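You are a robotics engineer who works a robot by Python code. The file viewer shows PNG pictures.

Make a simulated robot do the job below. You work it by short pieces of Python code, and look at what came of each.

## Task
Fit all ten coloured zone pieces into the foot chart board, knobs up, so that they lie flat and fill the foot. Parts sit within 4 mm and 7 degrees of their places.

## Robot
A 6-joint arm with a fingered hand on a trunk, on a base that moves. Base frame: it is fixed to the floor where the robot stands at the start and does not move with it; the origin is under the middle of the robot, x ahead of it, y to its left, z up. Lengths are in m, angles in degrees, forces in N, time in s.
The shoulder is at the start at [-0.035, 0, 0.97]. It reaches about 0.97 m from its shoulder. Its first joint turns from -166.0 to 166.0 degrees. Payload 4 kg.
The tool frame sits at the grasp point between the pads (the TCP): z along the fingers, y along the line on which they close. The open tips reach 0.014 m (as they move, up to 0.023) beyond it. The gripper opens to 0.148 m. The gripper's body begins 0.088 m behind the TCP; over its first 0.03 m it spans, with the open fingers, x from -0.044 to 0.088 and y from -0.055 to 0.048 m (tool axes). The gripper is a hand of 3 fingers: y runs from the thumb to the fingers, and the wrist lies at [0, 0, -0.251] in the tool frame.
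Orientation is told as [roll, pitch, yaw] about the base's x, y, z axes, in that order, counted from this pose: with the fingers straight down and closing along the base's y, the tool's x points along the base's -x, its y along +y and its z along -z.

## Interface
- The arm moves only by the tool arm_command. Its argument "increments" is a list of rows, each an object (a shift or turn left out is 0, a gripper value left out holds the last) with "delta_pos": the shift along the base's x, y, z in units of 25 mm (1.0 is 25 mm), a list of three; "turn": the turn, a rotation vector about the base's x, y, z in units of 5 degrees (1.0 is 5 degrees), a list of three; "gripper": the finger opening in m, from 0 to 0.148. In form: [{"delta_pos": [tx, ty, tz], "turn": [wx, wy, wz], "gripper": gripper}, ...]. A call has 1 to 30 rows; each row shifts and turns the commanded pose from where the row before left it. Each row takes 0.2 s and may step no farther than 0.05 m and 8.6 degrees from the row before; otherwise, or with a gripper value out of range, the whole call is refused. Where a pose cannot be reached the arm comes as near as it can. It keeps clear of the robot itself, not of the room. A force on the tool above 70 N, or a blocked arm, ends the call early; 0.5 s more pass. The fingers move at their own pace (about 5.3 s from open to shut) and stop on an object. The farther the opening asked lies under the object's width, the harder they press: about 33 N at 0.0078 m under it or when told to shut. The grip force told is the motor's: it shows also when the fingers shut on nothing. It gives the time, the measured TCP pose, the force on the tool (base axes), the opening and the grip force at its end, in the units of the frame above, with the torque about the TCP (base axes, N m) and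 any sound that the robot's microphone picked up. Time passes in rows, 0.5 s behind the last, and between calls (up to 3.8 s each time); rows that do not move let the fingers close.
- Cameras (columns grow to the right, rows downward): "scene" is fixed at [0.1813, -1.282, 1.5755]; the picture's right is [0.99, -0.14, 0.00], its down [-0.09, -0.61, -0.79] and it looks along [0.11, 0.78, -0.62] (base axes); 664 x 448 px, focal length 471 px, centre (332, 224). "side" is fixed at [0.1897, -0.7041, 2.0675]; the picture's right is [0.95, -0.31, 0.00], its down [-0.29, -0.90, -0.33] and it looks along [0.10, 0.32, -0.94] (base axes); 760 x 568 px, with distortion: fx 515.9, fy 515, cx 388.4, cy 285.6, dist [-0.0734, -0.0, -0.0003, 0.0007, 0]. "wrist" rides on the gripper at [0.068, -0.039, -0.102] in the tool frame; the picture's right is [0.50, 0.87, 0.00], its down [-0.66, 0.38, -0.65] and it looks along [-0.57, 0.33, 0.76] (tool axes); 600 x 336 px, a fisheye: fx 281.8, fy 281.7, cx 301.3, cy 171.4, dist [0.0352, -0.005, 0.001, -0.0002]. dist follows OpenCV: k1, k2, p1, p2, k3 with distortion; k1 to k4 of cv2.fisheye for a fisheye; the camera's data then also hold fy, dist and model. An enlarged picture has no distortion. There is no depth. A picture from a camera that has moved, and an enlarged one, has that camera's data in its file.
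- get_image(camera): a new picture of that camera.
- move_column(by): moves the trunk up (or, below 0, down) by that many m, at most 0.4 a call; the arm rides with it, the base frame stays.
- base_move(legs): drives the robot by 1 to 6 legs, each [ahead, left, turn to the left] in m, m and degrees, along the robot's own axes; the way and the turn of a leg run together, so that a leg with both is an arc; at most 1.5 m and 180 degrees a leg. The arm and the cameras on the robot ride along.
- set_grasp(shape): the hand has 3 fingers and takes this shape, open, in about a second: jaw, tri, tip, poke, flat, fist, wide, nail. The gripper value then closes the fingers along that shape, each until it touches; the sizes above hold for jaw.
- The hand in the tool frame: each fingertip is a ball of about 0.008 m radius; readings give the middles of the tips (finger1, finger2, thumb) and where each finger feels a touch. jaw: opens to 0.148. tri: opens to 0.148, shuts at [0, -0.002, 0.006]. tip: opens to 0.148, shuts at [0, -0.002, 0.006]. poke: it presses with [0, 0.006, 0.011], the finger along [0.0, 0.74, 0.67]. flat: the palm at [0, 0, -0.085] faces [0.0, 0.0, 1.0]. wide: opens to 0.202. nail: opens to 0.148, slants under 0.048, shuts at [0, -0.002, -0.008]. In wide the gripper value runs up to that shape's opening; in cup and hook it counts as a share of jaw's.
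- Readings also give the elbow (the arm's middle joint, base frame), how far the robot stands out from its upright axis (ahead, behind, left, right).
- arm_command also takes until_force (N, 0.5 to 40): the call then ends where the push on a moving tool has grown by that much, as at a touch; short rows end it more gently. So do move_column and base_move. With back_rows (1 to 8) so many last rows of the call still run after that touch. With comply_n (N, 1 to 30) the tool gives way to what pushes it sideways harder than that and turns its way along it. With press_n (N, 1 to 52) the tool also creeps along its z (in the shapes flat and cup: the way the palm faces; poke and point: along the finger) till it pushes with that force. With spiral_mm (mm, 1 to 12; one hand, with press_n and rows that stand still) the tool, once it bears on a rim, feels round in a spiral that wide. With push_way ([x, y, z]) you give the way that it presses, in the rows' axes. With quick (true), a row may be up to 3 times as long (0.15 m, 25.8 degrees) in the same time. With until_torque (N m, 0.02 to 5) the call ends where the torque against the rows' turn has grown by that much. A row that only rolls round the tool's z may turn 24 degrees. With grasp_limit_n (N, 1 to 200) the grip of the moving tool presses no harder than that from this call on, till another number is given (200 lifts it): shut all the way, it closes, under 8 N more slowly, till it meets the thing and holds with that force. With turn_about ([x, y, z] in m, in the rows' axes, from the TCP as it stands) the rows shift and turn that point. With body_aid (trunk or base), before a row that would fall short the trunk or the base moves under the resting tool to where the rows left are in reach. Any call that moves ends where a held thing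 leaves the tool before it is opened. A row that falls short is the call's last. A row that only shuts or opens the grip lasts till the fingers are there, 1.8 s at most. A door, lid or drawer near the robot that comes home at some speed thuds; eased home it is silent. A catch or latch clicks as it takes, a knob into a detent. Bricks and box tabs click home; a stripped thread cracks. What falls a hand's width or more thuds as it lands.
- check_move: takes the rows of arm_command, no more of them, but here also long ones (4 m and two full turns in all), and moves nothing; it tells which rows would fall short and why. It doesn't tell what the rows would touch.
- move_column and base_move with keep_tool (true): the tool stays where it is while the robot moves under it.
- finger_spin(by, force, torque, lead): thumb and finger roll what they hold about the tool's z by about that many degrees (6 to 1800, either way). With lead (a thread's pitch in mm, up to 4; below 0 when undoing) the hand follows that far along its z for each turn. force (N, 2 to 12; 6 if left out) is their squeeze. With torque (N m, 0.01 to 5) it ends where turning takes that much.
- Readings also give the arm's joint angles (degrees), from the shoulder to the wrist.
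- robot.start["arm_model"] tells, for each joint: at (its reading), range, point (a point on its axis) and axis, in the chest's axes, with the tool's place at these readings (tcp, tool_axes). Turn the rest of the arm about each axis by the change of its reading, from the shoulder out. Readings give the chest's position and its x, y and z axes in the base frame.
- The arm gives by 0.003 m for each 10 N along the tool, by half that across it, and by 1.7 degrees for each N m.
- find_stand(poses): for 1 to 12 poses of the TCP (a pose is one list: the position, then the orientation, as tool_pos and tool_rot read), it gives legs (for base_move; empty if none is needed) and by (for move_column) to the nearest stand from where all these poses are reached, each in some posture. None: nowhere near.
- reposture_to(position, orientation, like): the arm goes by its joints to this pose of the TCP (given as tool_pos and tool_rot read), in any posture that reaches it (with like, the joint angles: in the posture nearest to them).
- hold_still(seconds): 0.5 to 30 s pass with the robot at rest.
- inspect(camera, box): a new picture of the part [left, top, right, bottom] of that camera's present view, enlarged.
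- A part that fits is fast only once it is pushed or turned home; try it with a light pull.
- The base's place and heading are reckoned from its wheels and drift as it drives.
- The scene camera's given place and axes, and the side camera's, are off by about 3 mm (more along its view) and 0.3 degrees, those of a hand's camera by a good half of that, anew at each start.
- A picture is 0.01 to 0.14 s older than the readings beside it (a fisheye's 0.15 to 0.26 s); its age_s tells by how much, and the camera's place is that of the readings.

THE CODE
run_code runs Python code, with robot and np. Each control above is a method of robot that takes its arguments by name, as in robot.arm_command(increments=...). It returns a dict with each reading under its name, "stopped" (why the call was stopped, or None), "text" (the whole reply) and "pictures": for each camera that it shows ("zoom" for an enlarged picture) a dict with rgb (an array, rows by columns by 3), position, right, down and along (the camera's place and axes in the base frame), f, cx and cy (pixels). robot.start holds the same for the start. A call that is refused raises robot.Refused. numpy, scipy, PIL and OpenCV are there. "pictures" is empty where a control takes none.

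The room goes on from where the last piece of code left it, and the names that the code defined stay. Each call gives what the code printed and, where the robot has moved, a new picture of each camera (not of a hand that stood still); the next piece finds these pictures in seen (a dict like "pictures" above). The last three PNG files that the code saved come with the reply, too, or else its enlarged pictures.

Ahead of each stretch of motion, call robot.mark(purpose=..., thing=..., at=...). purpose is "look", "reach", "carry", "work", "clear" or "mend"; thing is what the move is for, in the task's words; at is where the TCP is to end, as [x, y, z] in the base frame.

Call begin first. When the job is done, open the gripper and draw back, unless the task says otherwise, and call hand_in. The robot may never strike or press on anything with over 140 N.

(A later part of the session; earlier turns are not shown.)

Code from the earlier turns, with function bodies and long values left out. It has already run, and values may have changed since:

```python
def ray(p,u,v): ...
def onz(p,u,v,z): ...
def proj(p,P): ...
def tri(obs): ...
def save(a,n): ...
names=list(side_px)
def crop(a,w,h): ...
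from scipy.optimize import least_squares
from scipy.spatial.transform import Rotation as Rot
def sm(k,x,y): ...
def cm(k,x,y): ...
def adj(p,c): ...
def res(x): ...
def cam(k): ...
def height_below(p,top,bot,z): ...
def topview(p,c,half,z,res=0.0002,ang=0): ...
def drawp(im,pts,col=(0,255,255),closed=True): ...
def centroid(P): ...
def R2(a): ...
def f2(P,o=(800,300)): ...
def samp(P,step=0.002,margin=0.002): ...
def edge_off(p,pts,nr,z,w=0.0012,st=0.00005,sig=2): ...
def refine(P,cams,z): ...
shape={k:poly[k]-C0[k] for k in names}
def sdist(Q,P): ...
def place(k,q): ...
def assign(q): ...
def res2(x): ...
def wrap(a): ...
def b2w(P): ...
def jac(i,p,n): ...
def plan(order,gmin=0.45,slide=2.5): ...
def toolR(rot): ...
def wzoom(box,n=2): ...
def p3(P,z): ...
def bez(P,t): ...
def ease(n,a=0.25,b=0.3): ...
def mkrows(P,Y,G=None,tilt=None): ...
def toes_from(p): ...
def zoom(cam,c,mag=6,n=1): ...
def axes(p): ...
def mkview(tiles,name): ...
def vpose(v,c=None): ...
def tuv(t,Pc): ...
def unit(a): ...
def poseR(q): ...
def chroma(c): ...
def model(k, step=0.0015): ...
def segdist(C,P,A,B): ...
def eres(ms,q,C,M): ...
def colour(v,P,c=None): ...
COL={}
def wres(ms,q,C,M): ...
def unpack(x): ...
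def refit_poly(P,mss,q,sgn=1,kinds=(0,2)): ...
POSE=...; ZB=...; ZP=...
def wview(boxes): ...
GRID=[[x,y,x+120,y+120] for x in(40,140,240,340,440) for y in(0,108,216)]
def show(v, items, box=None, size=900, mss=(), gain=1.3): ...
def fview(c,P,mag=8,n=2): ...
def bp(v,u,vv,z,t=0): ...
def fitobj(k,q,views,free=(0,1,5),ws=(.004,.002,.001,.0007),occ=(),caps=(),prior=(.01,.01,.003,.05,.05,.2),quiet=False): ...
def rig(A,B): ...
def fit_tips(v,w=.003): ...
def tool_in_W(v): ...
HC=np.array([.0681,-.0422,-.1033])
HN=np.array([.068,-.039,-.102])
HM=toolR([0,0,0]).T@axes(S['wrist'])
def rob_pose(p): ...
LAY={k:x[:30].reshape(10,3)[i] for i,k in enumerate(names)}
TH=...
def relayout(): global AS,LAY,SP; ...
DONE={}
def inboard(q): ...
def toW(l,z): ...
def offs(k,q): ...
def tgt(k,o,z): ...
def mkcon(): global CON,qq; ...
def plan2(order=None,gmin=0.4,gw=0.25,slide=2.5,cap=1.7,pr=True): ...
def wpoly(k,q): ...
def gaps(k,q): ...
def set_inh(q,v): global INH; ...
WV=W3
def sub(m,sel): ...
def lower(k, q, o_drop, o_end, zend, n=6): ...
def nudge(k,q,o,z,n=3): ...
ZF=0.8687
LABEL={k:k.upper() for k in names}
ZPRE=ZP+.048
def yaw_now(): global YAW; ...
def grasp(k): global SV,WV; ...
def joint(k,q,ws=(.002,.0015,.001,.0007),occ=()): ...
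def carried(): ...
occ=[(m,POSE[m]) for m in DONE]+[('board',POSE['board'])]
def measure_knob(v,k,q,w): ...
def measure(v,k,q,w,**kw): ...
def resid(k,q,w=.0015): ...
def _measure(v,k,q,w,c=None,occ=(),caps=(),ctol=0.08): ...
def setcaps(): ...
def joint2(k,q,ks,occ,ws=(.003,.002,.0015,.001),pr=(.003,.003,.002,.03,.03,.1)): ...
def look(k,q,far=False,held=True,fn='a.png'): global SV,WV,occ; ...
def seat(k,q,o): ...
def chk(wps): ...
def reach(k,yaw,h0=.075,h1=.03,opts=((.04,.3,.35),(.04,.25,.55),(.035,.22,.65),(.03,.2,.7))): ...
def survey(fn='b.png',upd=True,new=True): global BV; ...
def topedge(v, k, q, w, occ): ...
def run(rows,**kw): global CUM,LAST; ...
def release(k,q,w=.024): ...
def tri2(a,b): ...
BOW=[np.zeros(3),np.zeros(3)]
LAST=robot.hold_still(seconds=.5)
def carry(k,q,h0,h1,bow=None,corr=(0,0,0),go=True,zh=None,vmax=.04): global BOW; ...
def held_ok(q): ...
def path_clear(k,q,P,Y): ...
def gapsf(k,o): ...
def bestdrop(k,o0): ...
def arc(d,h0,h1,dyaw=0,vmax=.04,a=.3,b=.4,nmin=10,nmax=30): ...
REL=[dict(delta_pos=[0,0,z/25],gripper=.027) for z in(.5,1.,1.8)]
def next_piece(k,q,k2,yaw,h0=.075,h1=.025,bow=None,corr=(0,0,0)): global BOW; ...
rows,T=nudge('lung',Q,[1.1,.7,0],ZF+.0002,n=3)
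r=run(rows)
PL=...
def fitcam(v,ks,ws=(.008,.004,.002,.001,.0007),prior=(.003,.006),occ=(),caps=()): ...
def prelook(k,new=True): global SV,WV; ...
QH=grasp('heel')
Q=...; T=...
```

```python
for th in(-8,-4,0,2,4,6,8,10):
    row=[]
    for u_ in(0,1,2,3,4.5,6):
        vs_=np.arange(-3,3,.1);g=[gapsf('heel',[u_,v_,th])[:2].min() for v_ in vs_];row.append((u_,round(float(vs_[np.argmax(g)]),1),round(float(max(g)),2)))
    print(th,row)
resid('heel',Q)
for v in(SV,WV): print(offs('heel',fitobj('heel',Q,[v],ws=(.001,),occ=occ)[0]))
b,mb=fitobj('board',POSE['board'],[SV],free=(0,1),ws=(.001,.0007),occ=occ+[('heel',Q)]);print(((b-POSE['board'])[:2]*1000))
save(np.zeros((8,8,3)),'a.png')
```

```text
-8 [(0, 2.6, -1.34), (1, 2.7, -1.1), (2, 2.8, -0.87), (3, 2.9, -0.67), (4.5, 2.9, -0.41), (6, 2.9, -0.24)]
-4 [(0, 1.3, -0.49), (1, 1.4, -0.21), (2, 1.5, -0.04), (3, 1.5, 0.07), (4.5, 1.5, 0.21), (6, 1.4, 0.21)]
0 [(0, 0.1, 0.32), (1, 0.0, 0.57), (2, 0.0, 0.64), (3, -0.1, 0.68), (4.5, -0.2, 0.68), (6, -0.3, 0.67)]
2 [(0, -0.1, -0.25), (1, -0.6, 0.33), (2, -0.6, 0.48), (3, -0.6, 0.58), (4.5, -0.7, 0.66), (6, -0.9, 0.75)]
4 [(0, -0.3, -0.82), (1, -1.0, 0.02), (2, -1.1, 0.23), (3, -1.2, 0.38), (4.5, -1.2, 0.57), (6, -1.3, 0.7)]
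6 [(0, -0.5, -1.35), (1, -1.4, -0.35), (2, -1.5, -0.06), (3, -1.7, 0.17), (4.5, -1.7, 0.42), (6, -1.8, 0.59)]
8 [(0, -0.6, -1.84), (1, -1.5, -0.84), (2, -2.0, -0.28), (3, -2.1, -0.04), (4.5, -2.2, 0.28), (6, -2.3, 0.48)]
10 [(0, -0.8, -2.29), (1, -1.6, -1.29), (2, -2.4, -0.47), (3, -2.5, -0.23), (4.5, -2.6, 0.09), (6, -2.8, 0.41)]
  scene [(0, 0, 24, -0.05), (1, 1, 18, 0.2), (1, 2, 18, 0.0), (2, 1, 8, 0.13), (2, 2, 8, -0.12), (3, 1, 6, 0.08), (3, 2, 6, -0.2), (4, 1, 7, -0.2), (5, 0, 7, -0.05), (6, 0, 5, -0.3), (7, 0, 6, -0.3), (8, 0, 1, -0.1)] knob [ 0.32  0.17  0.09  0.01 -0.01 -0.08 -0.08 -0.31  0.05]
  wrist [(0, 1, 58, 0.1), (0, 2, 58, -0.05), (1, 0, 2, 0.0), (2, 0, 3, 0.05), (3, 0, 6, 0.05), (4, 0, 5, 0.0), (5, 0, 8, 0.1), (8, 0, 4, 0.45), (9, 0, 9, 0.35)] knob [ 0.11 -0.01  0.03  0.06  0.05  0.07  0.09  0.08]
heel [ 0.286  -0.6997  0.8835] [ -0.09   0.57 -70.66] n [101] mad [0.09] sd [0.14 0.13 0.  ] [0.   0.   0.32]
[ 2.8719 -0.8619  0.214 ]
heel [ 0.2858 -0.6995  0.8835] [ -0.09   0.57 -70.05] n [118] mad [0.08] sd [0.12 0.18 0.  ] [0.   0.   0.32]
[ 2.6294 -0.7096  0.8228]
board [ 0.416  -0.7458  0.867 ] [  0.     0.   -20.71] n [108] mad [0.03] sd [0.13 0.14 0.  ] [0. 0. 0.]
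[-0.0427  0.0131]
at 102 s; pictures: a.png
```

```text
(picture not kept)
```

```python
rows,T=nudge('heel',Q,[2.7,-.15,.1],ZB+TH+.0016,n=3);r=run(rows);Q=look('heel',T)
resid('heel',Q)
for v in(SV,WV): print(offs('heel',fitobj('heel',Q,[v],ws=(.001,),occ=occ,quiet=True)[0]))
def wallres(k,q):
    for v in(SV,WV):
        m=_measure(v,'board',POSE['board'],.0006,occ=occ+[(k,q)]);m=sub(m,(m['K']==3)&(np.linalg.norm(m['Pl'][:,:2]-LAY[k][:2],axis=1)<.08))
        print('  wall',v['name'],[(s_,int(x.sum()),round(float(np.median(m['s'][x]))*1000,2)) for s_,x in(('+v',m['Nl'][:,1]<-.7),('-v',m['Nl'][:,1]>.7)) if x.any()])
wallres('heel',Q)
bx=Q[:3]+np.array([[1,0,0],[-1,0,0],[0,1,0],[0,-1,0]])*.05
save(show(WV,[],box=bx,size=1400)[250:1000],'b.png')
```

```text
t: 102.6 | tool_pos: [0.2822, -0.6956, 0.893] | tool_rot: [0.2, 0.2, 149.0] | wrist_force: [0.4, -0.4, 0.1] | gripper_width: 0.0113 | grasp_force: 14.9 | fingertips: [[0.0101, 0.0055, 0.005], [-0.0098, 0.0052, 0.0049], [0.0004, -0.0094, 0.0035]] | touch: [[0.0055, 0.004, 0.0053], [-0.005, 0.0031, 0.0051], [-0.0002, -0.0052, 0.0043]] | joint angles: [71.1, 12.1, 0.0, 109.8, 14.0, 54.7, 42.4]
cam wrist [6.65 0.39 2.48] [ 0.08 -0.21  0.2 ] n 268 mad 0.061
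  heel [ 0.2868 -0.6996  0.8779] [ -0.1    0.41 -70.5 ] n [109, 175] p80 [0.25, 0.3] cam adj [ 0.95 -1.15 -0.1 ] sd [0.11 0.14 0.16] [0.22 0.29 0.23]
  vs carried guess [ 0.76 -0.6   0.31] [ 0.27 -0.03  0.1 ] | vs aim [ 0.77 -0.65 -0.3 ] 0.27 | tool [ -0.18  -0.03 149.26]
  OFFSET [ 3.65 -0.48  0.37] over floor 9.16 gaps {'wall': 0.51}
in hand [-0.35  1.   16.22]
  scene [(0, 1, 25, -0.45), (1, 1, 18, 0.23), (1, 2, 18, 0.05), (2, 1, 8, 0.13), (2, 2, 8, -0.12), (3, 1, 6, 0.1), (3, 2, 6, -0.12), (4, 1, 8, -0.05), (5, 0, 7, -0.15), (6, 0, 5, -0.1), (7, 0, 6, -0.15), (8, 0, 1, -0.05)] knob [ 0.12  0.08  0.02 -0.   -0.07  0.    0.13 -0.12  0.03]
  wrist [(0, 1, 58, 0.05), (0, 2, 58, -0.05), (1, 0, 2, 0.0), (2, 0, 3, 0.05), (3, 0, 6, 0.05), (4, 0, 5, 0.05), (5, 0, 7, 0.1), (8, 0, 4, 0.35), (9, 0, 9, 0.2)] knob [ 0.13 -0.03 -0.03 -0.   -0.02 -0.01  0.02  0.02]
[ 3.7514 -0.5646  0.2319]
[ 3.6006 -0.4042  0.3798]
  wall scene [('+v', 14, -0.05), ('-v', 42, -0.05)]
  wall wrist [('+v', 17, 0.45), ('-v', 14, -0.2)]
at 103 s; pictures: scene, wrist, side, a.png, b.png
```

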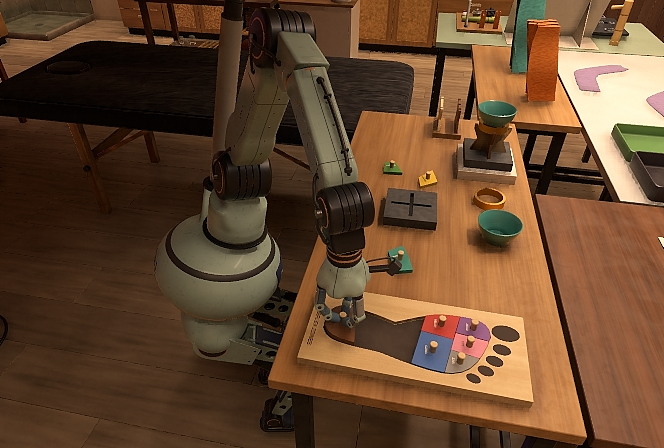

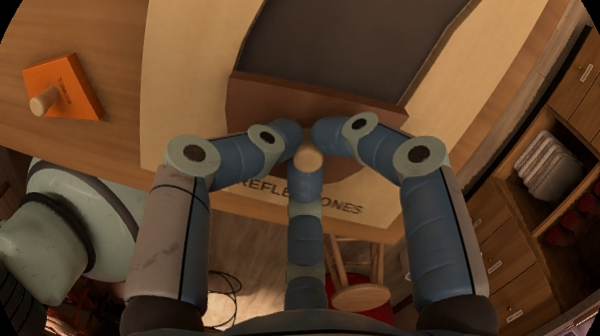

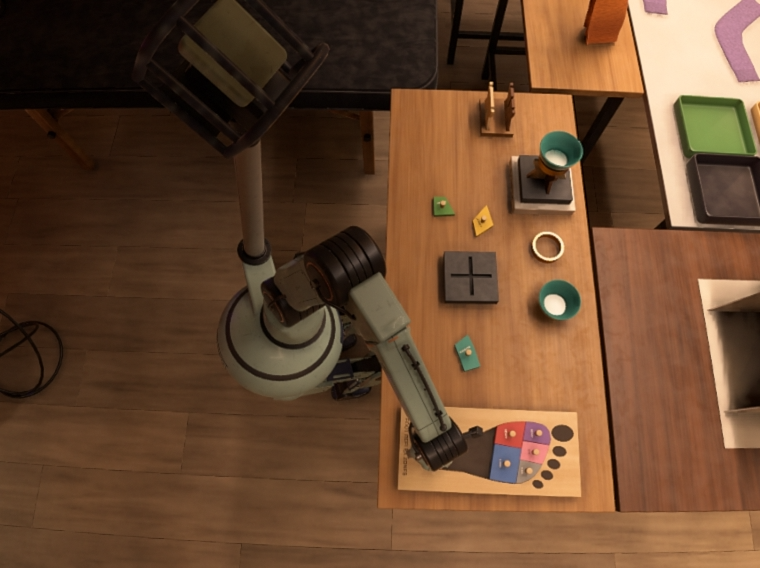

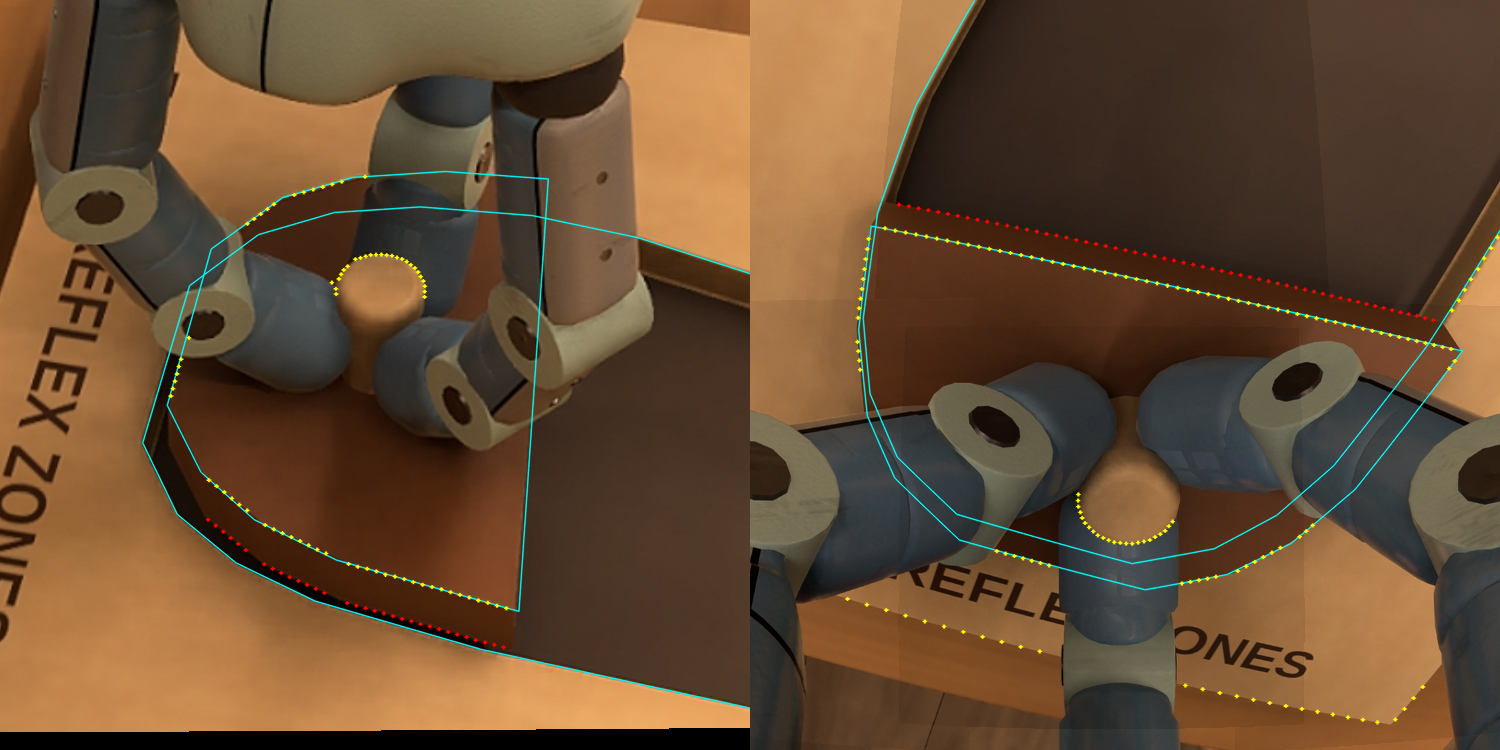

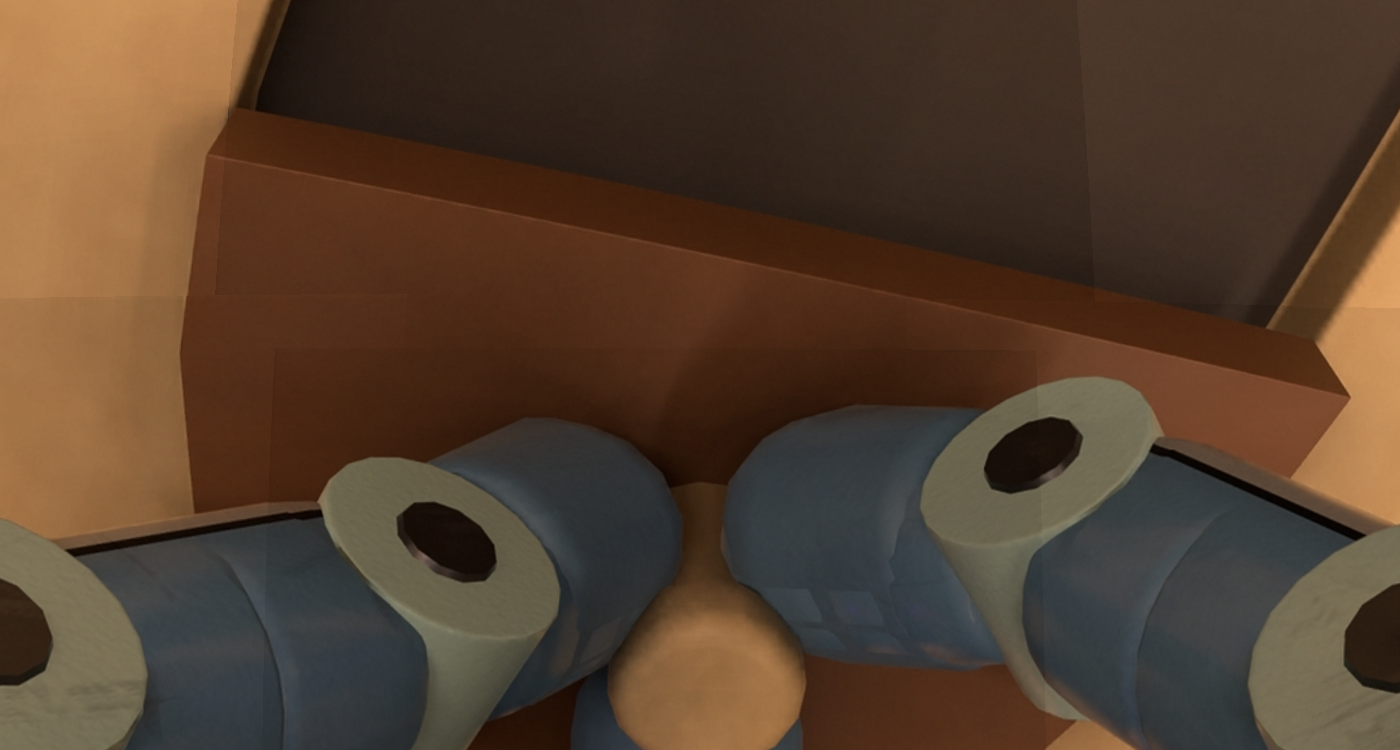

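```python
o=offs('heel',Q)
rows,T=lower('heel',Q,o,[.5,-.15,0],ZF+.0015,n=6)
run(rows,until_force=5);Q=look('heel',T)
```

```text
t: 104.1 | tool_pos: [0.278, -0.6945, 0.8851] | tool_rot: [0.1, 0.3, 148.4] | wrist_force: [-0.1, -0.7, 0.3] | gripper_width: 0.0113 | grasp_force: 15.1 | fingertips: [[0.0101, 0.0055, 0.005], [-0.0098, 0.0052, 0.0049], [0.0004, -0.0094, 0.0035]] | touch: [[0.0064, 0.0043, 0.005], [-0.0058, 0.0027, 0.0058], [-0.0002, -0.006, 0.0053]] | joint angles: [71.3, 12.4, 0.0, 110.9, 14.3, 53.4, 42.4]
cam wrist [7.21 1.97 0.28] [ 0.01 -0.13  0.35] n 258 mad 0.038
  heel [ 0.2842 -0.6976  0.8693] [ -0.26   0.13 -71.27] n [77, 175] p80 [0.19, 0.4] cam adj [ 0.07 -0.1   0.03] sd [0.12 0.14 0.17] [0.23 0.29 0.25]
  vs carried guess [0.37 0.09 0.5 ] [ 0.2  -0.04 -0.32] | vs aim [ 0.21  0.58 -0.89] -0.4 | tool [ -0.03   0.36 148.75]
  OFFSET [ 0.49  0.46 -0.4 ] over floor 0.61 gaps {'wall': 0.19}
in hand [-0.12  0.79 15.75]
at 104 s; pictures: scene, wrist, side, a.png
```

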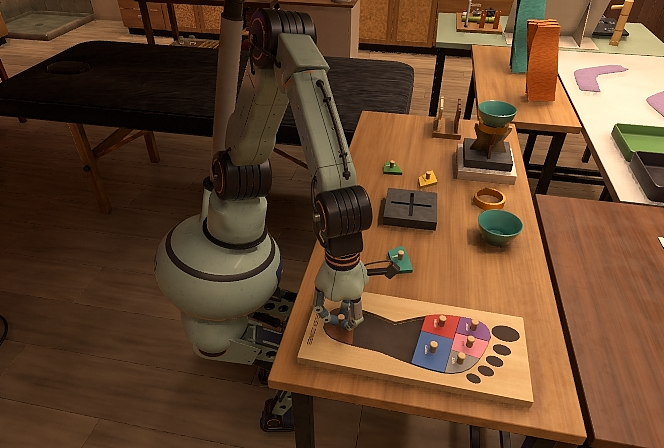

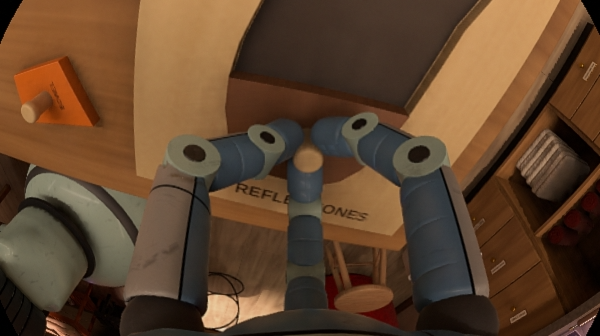

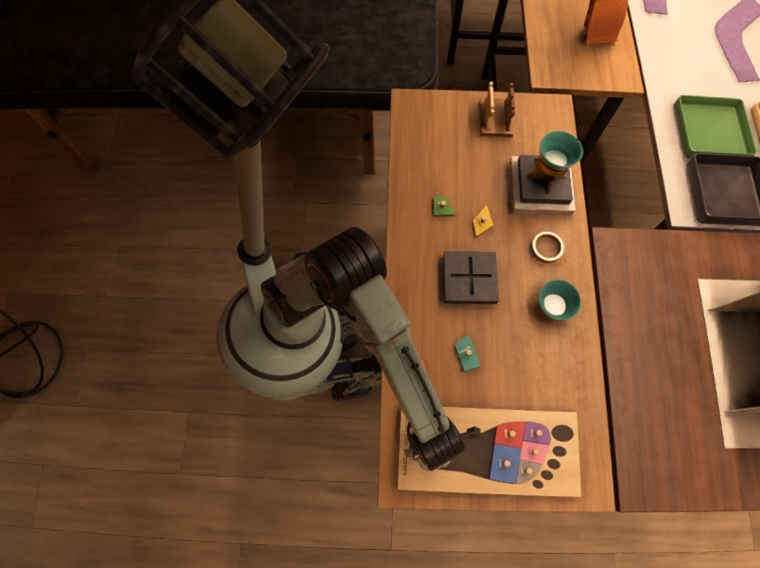

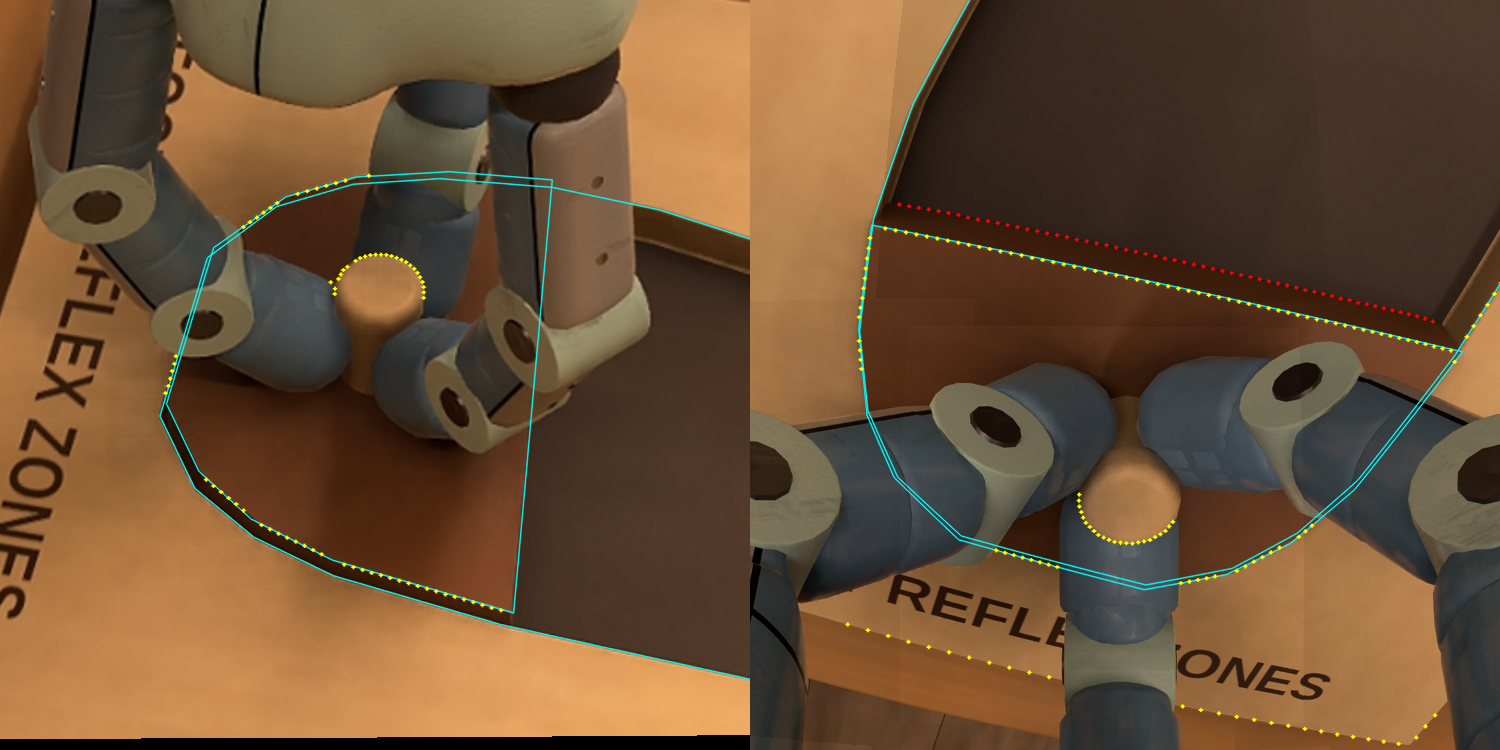

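```python
REL0=list(REL)
def with_last(k,q,o,dz):
    global REL
    d=tgt(k,o,0)[:2]-q[:2];REL=[dict(delta_pos=[float(d[0]/.025),float(d[1]/.025),float(dz/.025)],turn=[0,0,float((o[2]-offs(k,q)[2])/5)])]+REL0
with_last('heel',Q,[-.1,.2,-.2],-.0003)
ok=next_piece('heel',tgt('heel',[.1,.3,-.3],ZF),'bowel',-170,h0=.06,h1=.02);REL=REL0
if ok: prelook('bowel');survey();PL=plan2()
```

```text
bowel [ 0.3169 -0.5313  0.857 ] [0.   0.   2.48] n [17, 10] mad [0.24, 0.32] sd [0.29 0.44 0.  ] [0.   0.   2.24]
  shift since start [-1.55 -1.56]
reach [0.0338 0.1673 0.0166] 41.2 11 first rows [[0.0, 0.0, 4.0], [0.0, 0.0, 16.0], [1.0, 7.0, 35.0], [6.0, 32.0, 47.0], [12.0, 61.0, 48.0]]
t: 108.0 | tool_pos: [0.3113, -0.5269, 0.9053] | tool_rot: [0.0, -0.2, -170.4] | wrist_force: [-0.2, -0.9, -0.3] | gripper_width: 0.0274 | grasp_force: 0.1 | fingertips: [[0.0177, 0.0106, 0.0059], [-0.0181, 0.0104, 0.0069], [-0.0002, -0.0214, 0.006]] | joint angles: [54.7, -9.2, 0.0, 131.0, 12.2, 51.9, 19.0]
bowel [ 0.3186 -0.5299  0.857 ] [ 0.    0.   -0.18] n [67] mad [0.05] sd [0.19 0.17 0.  ] [0.   0.   0.83]
  shift [ 0.09 -0.15]
cam wrist [3.14 0.92 0.98] [-0.26  0.05  0.33] n 356 mad 0.078
  tool-knob [-3.03  0.2  47.27] -169.97
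board shift [-0.    0.05] -0.009 [604, 614]
  head offset [ 0.16  0.51 -0.36] was [ 0.15  0.51 -0.36] n [82, 101] res 0.05 0.2 z -0.05 tilt [ 0.2 -0.1]
  pink offset [0.04 0.17 0.09] was [0.04 0.16 0.08] n [90, 93] res 0.0 0.09 z 0.02 tilt [0.  0.2]
  ear offset [0.35 0.42 0.28] was [0.35 0.42 0.28] n [84, 84] res 0.0 0.1 z 0.1 tilt [0.6 0.2]
  heart offset [ 0.4   0.82 -0.42] was [ 0.41  0.82 -0.42] n [126, 131] res -0.11 0.21 z 0.07 tilt [-0.3  0.2]
  lung offset [0.96 1.13 0.29] was [0.96 1.13 0.27] n [164, 164] res -0.04 0.16 z 0.26 tilt [0.3 0.5]
  heel offset [-0.29 -1.48 -1.2 ] was [ 0.1  0.3 -0.3] n [7, 22] res -0.02 0.76 z -1.45 tilt [-2.1  2.5]
bowel final [-0.59 -0.3  -0.  ] drop [ 0.53  1.09 -0.  ] clear 1.7
bladder final [-0.06 -0.   -0.  ] drop [ 0.32 -0.6  -0.  ] clear 1.07
kidney final [ 1.36 -0.66 -0.  ] drop [ 0.34  1.07 -0.  ] clear 1.7
stomach final [-0.18 -0.87 -0.  ] drop [-0.18 -0.87 -0.  ] clear 1.26
at 108 s; pictures: scene, wrist, side, a.png, b.png
```

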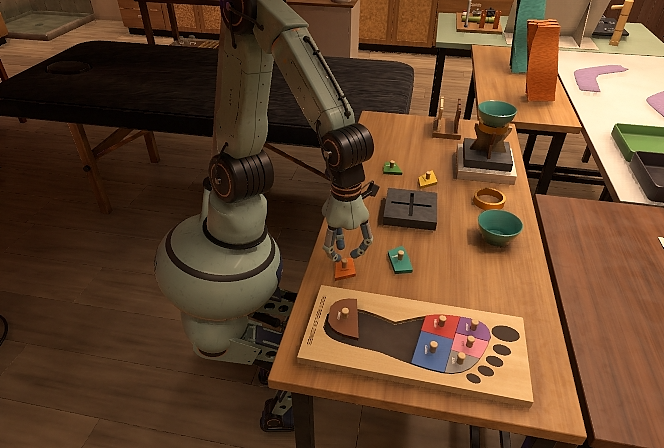

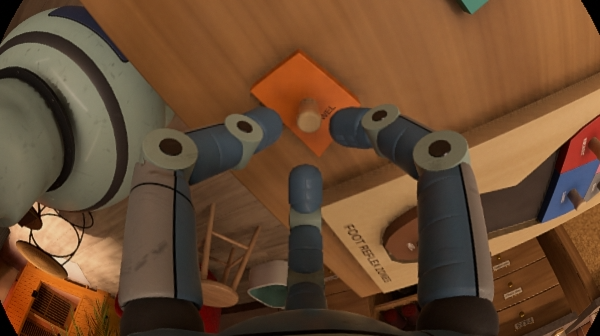

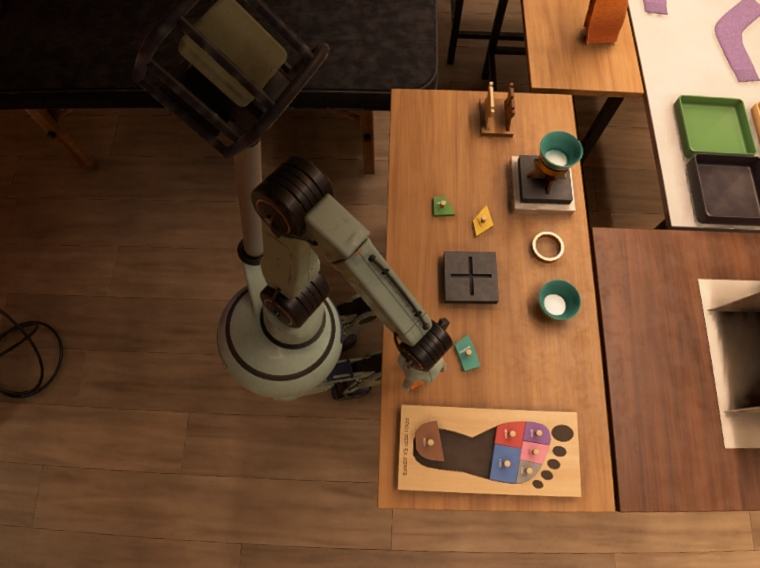

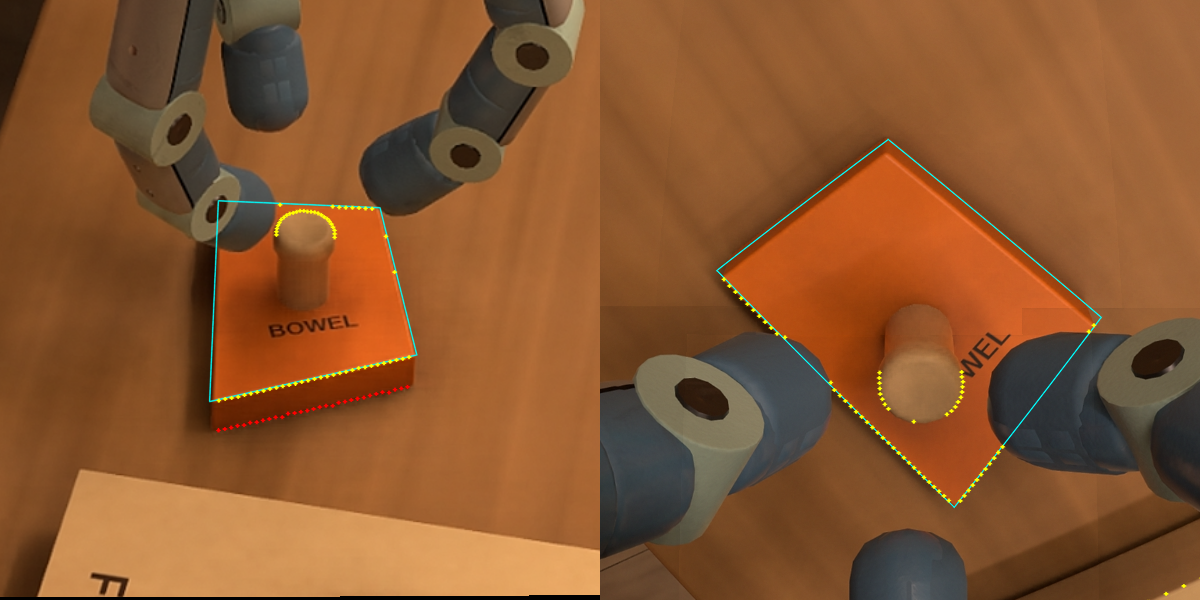

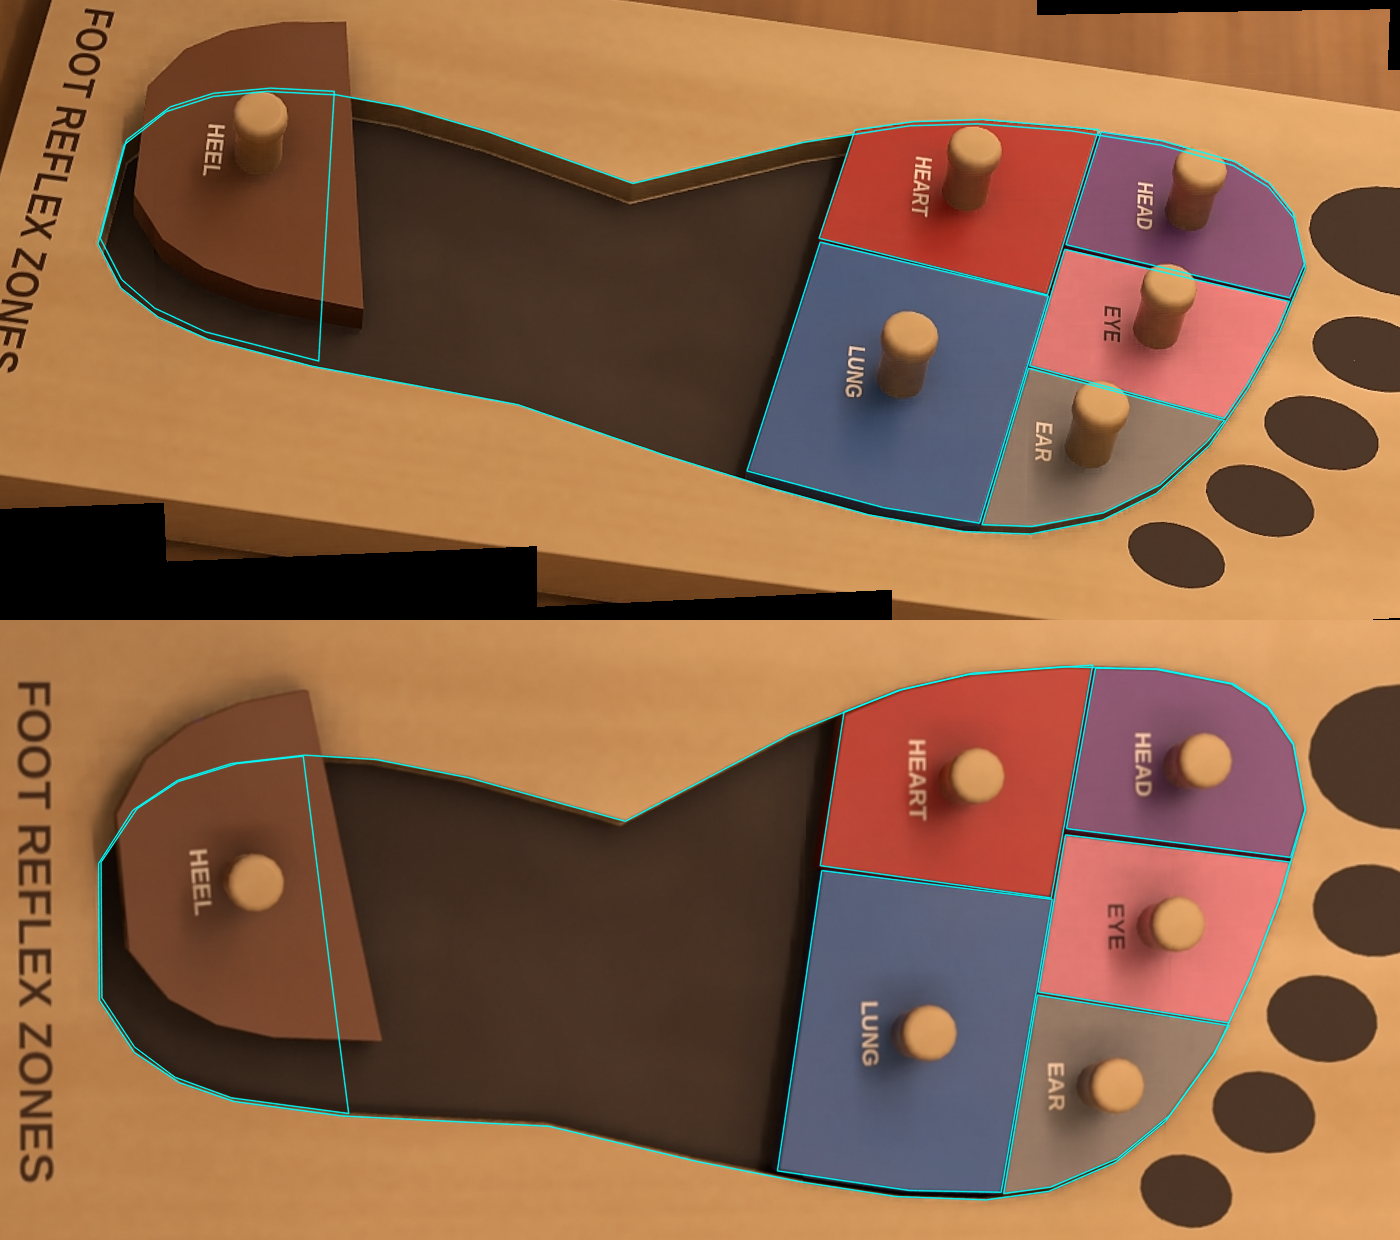

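```python
del DONE['heel'];print(LAST['text'])
c=tgt('heel',[6,18,0],ZF+.005)[:3]
va=fview('side',c,mag=10,n=3);vb=fview('scene',c,mag=7,n=3)
save(np.hstack([va['tiles'][0]['rgb'][60:508],vb['tiles'][0]['rgb']])*1.3,'a.png')
```

```text
t: 108.0
tool_pos: [0.3113, -0.5269, 0.9053]
tool_rot: [0.0, -0.2, -170.4]
wrist_force: [-0.2, -0.9, -0.3]
moment: [-0.02, -0.03, 0.0]
gripper_width: 0.0274
grasp_force: 0.1
shape: tri
fingertips: [[0.0177, 0.0106, 0.0059], [-0.0181, 0.0104, 0.0069], [-0.0002, -0.0214, 0.006]]
joint angles: [54.7, -9.2, 0.0, 131.0, 12.2, 51.9, 19.0]
elbow: [0.1672, -0.274, 1.338]
joints allow a turn about the tool's z of: [150.0, -190.0]
trunk travel left (down, up): [-0.12, 0.197]
robot x, y, heading: [0.1368, -0.2898, 0.2]
stands out: [0.263, 0.317, 0.361, 0.296]
chest position: [0.0705, -0.2904, 0.9755]
chest axes: [[0.9782, 0.0055, -0.2078], [-0.0056, 1.0, 0.0001], [0.2077, 0.0011, 0.9782]]
at 108 s; pictures: a.png
```

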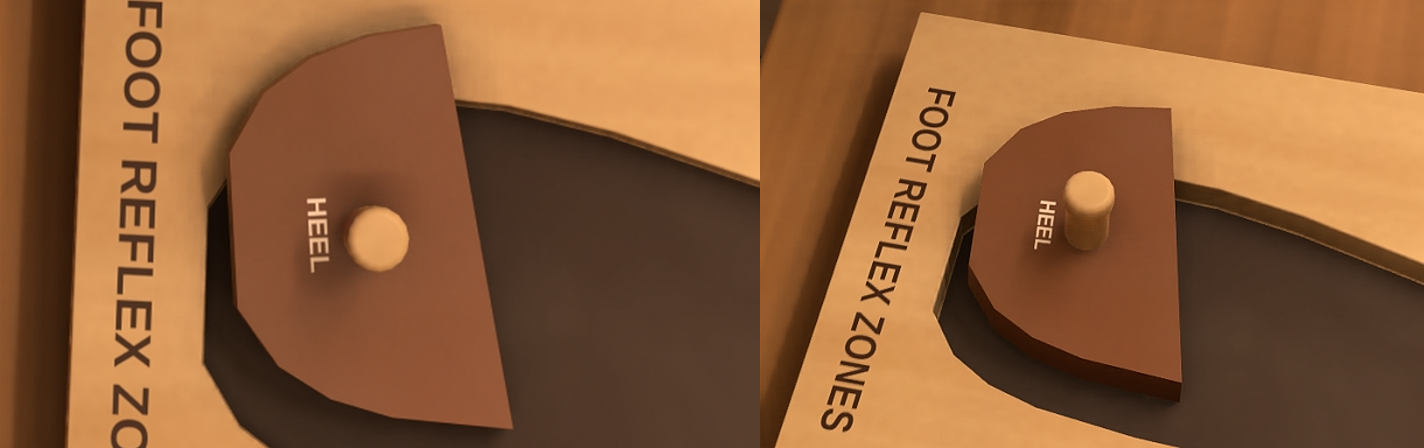

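```python
X=np.array([tri2((440,24),(1170,108)),tri2((513,428),(1182,382)),tri2((236,306),(970,265)),tri2((229,153),(984,164))])
L=p3(shape['heel'][[1,0,6,5]],0)
Rr,_=Rot.align_vectors(X-X.mean(0),L-L.mean(0));Rm=Rr.as_matrix();t=X.mean(0)-Rm@L.mean(0);print((L@Rm.T+t-X)*1000)
q=np.r_[t,-Rm[1,2],Rm[0,2],np.arctan2(Rm[1,0],Rm[0,0])]
q,mss=fitobj('heel',q,[va,vb],free=range(6),ws=(.0015,.001),prior=(.01,.01,.003,.05,.05,.2));print(offs('heel',q))
POSE['heel']=q.copy()
save(np.hstack([show(v,[('heel',q)],mss=mss,size=600) for v in(va,vb)]),'a.png')
# better hand pose over BOWEL from board and knob
WV['c']=np.r_[np.array([.0055,.002,.001]),0,0,0];fitcam(WV,['board','bowel'],ws=(.003,.002,.001),prior=(.004,.002));tp,y=yaw_now();print(tp,y,tp-LAST['tool_pos'])
```

```text
[[ 7.1946  3.1221  0.5106]
 [-4.787   5.255   0.4516]
 [ 0.4377 -4.7328 -0.2822]
 [-2.8453 -3.6444 -0.6801]]
heel [ 0.2947 -0.6817  0.8746] [-6.45 -0.17 44.45] n [1, 7] mad [0.0, 0.07] sd [0.72 2.75 2.94] [2.68 2.42 2.78]
[  4.6783  19.1137 115.3256]
cam wrist [4.89 1.22 3.86] [0.11 0.01 0.18] n 342 mad 0.057
[ 0.3171 -0.5284  0.9068] -170.11302568371093 [ 0.0058 -0.0015  0.0015]
at 108 s; pictures: a.png
```

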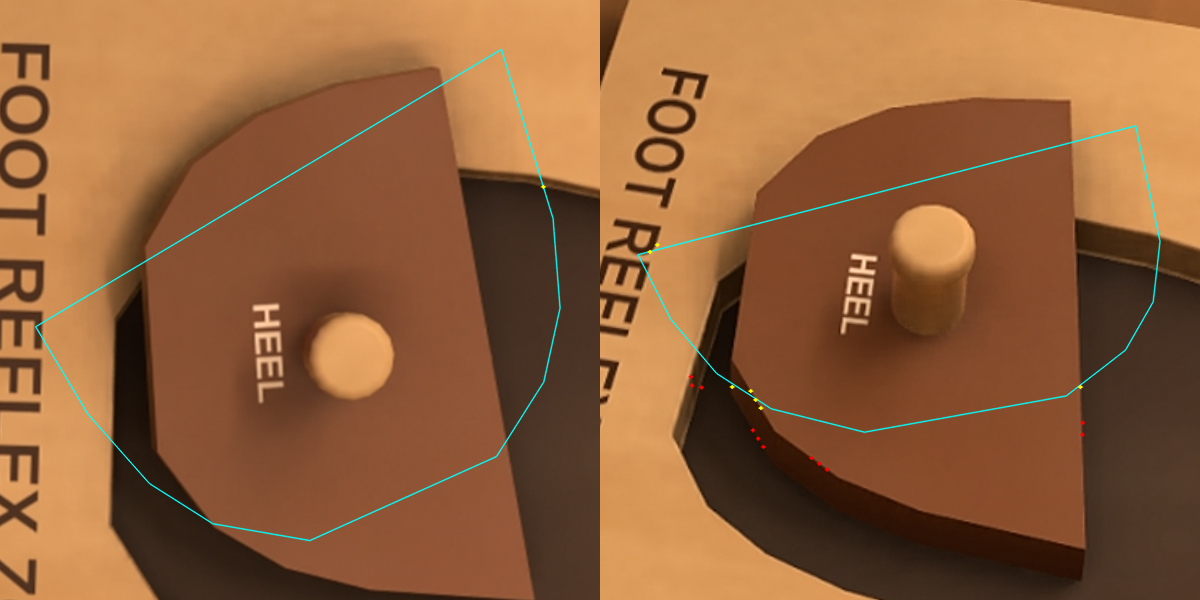

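```python
L=p3(shape['heel'][[0,1,5,6]],0)
Rr,_=Rot.align_vectors(X-X.mean(0),L-L.mean(0));Rm=Rr.as_matrix();t=X.mean(0)-Rm@L.mean(0);print((L@Rm.T+t-X)*1000)
q=np.r_[t,-Rm[1,2],Rm[0,2],np.arctan2(Rm[1,0],Rm[0,0])]
q,mss=fitobj('heel',q,[va,vb],free=range(6),ws=(.0015,.001),prior=(.01,.01,.003,.05,.05,.2));print(offs('heel',q))
POSE['heel']=q.copy()
save(np.hstack([show(v,[('heel',q)],mss=mss,size=600) for v in(va,vb)]),'a.png')
```

```text
[[ 0.3606  0.1728  0.1246]
 [ 0.2026 -0.253  -0.1103]
 [-0.346  -0.1348  0.2162]
 [-0.2172  0.215  -0.2305]]
heel [ 0.2934 -0.6856  0.8744] [  6.52   0.41 -65.77] n [90, 170] mad [0.04, 0.1] sd [0.05 0.12 0.21] [0.34 0.56 0.12]
[ 4.8334 14.9428  5.1023]
at 108 s; pictures: a.png
```

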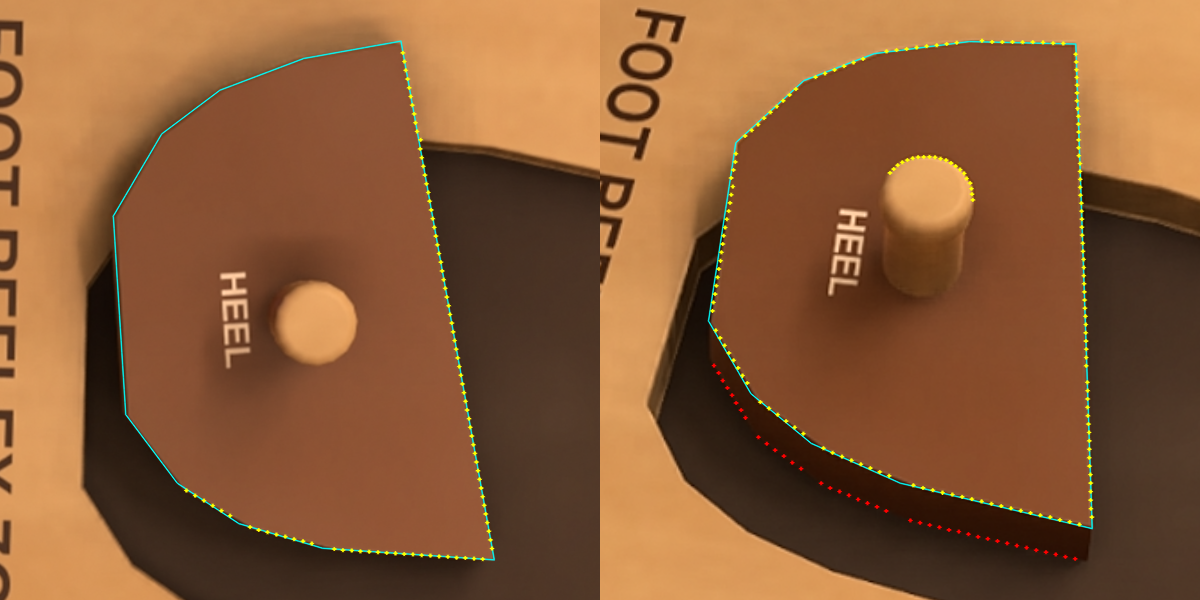

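```python
def rows6(P,Rs,G=None):
    out=[]
    for i in range(len(P)-1):
        out.append(dict(delta_pos=[float(a) for a in(P[i+1]-P[i])/.025],turn=[float(a) for a in np.degrees((Rs[i+1]*Rs[i].inv()).as_rotvec())/5]))
    return out
q=POSE['heel'];up=poseR(q)[:,2];tp,y=yaw_now();d=q[:3]+up*.046-tp
P,Y=arc(d,.025,.012,-197-y,a=.3,b=.4);fr=Y/Y[-1]
Rs=[Rot.from_rotvec(np.r_[q[3:5]*f,0])*Rot.from_euler('z',a,degrees=True) for f,a in zip(fr,Y)]
rows=rows6(P,Rs);ck=robot.check_move(increments=rows)['text'];print(ck,(P+tp).round(3))
if ck.startswith('every'):
    robot.mark(purpose='mend',thing='HEEL zone piece',at=[float(a) for a in LAST['tool_pos']+d-up*.028])
    run(rows)
    SV=fview('scene',q[:3],mag=7);WV=wview(GRID);WV['c']=np.r_[np.array([.006,-.001,.0005])+WV['M0']@HM.T@(HC-HN),0,0,0]
    m1=fitcam(WV,['board','heel','bowel'],ws=(.004,.003,.002,.001),prior=(.004,.002),occ=[('heel',q)]);tp,Rt=tool_in_W(WV)
    print('piece in tool',((q[:3]-tp)@Rt*1000).round(2),'axis',(up@Rt).round(3))
    bx=q[:3]+np.array([[1,0,0],[-1,0,0],[0,1,0],[0,-1,0]])*.06
    save(np.hstack([show(v,[('heel',q)],box=bx,mss=m1,size=600) for v in(SV,WV)]),'a.png')
```

```text
every row is in reach
fingertips at the last pose, as now bent (base frame): [[0.303, -0.706, 0.911], [0.269, -0.694, 0.912], [0.295, -0.67, 0.915]] [[ 0.317 -0.528  0.907]
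 [ 0.317 -0.528  0.911]
 [ 0.316 -0.534  0.921]
 [ 0.313 -0.555  0.927]
 [ 0.309 -0.583  0.93 ]
 [ 0.305 -0.612  0.931]
 [ 0.301 -0.64   0.931]
 [ 0.297 -0.665  0.93 ]
 [ 0.295 -0.682  0.928]
 [ 0.294 -0.691  0.923]
 [ 0.294 -0.691  0.92 ]]
t: 110.4 | tool_pos: [0.2883, -0.6915, 0.9186] | tool_rot: [-6.3, -2.4, 163.0] | wrist_force: [-0.5, -0.2, 0.2] | gripper_width: 0.0274 | grasp_force: 0.1 | fingertips: [[0.0177, 0.0106, 0.0059], [-0.0181, 0.0104, 0.0069], [-0.0002, -0.0214, 0.006]] | joint angles: [71.6, 14.1, 0.0, 102.7, 14.3, 66.7, 29.1]
cam wrist [ 6.34 -0.23  2.17] [ 0.2  -0.02  0.12] n 506 mad 0.064
piece in tool [-1.31 -1.24 44.74] axis [-0.001 -0.007 -1.   ]
at 110 s; pictures: scene, wrist, side, a.png
```

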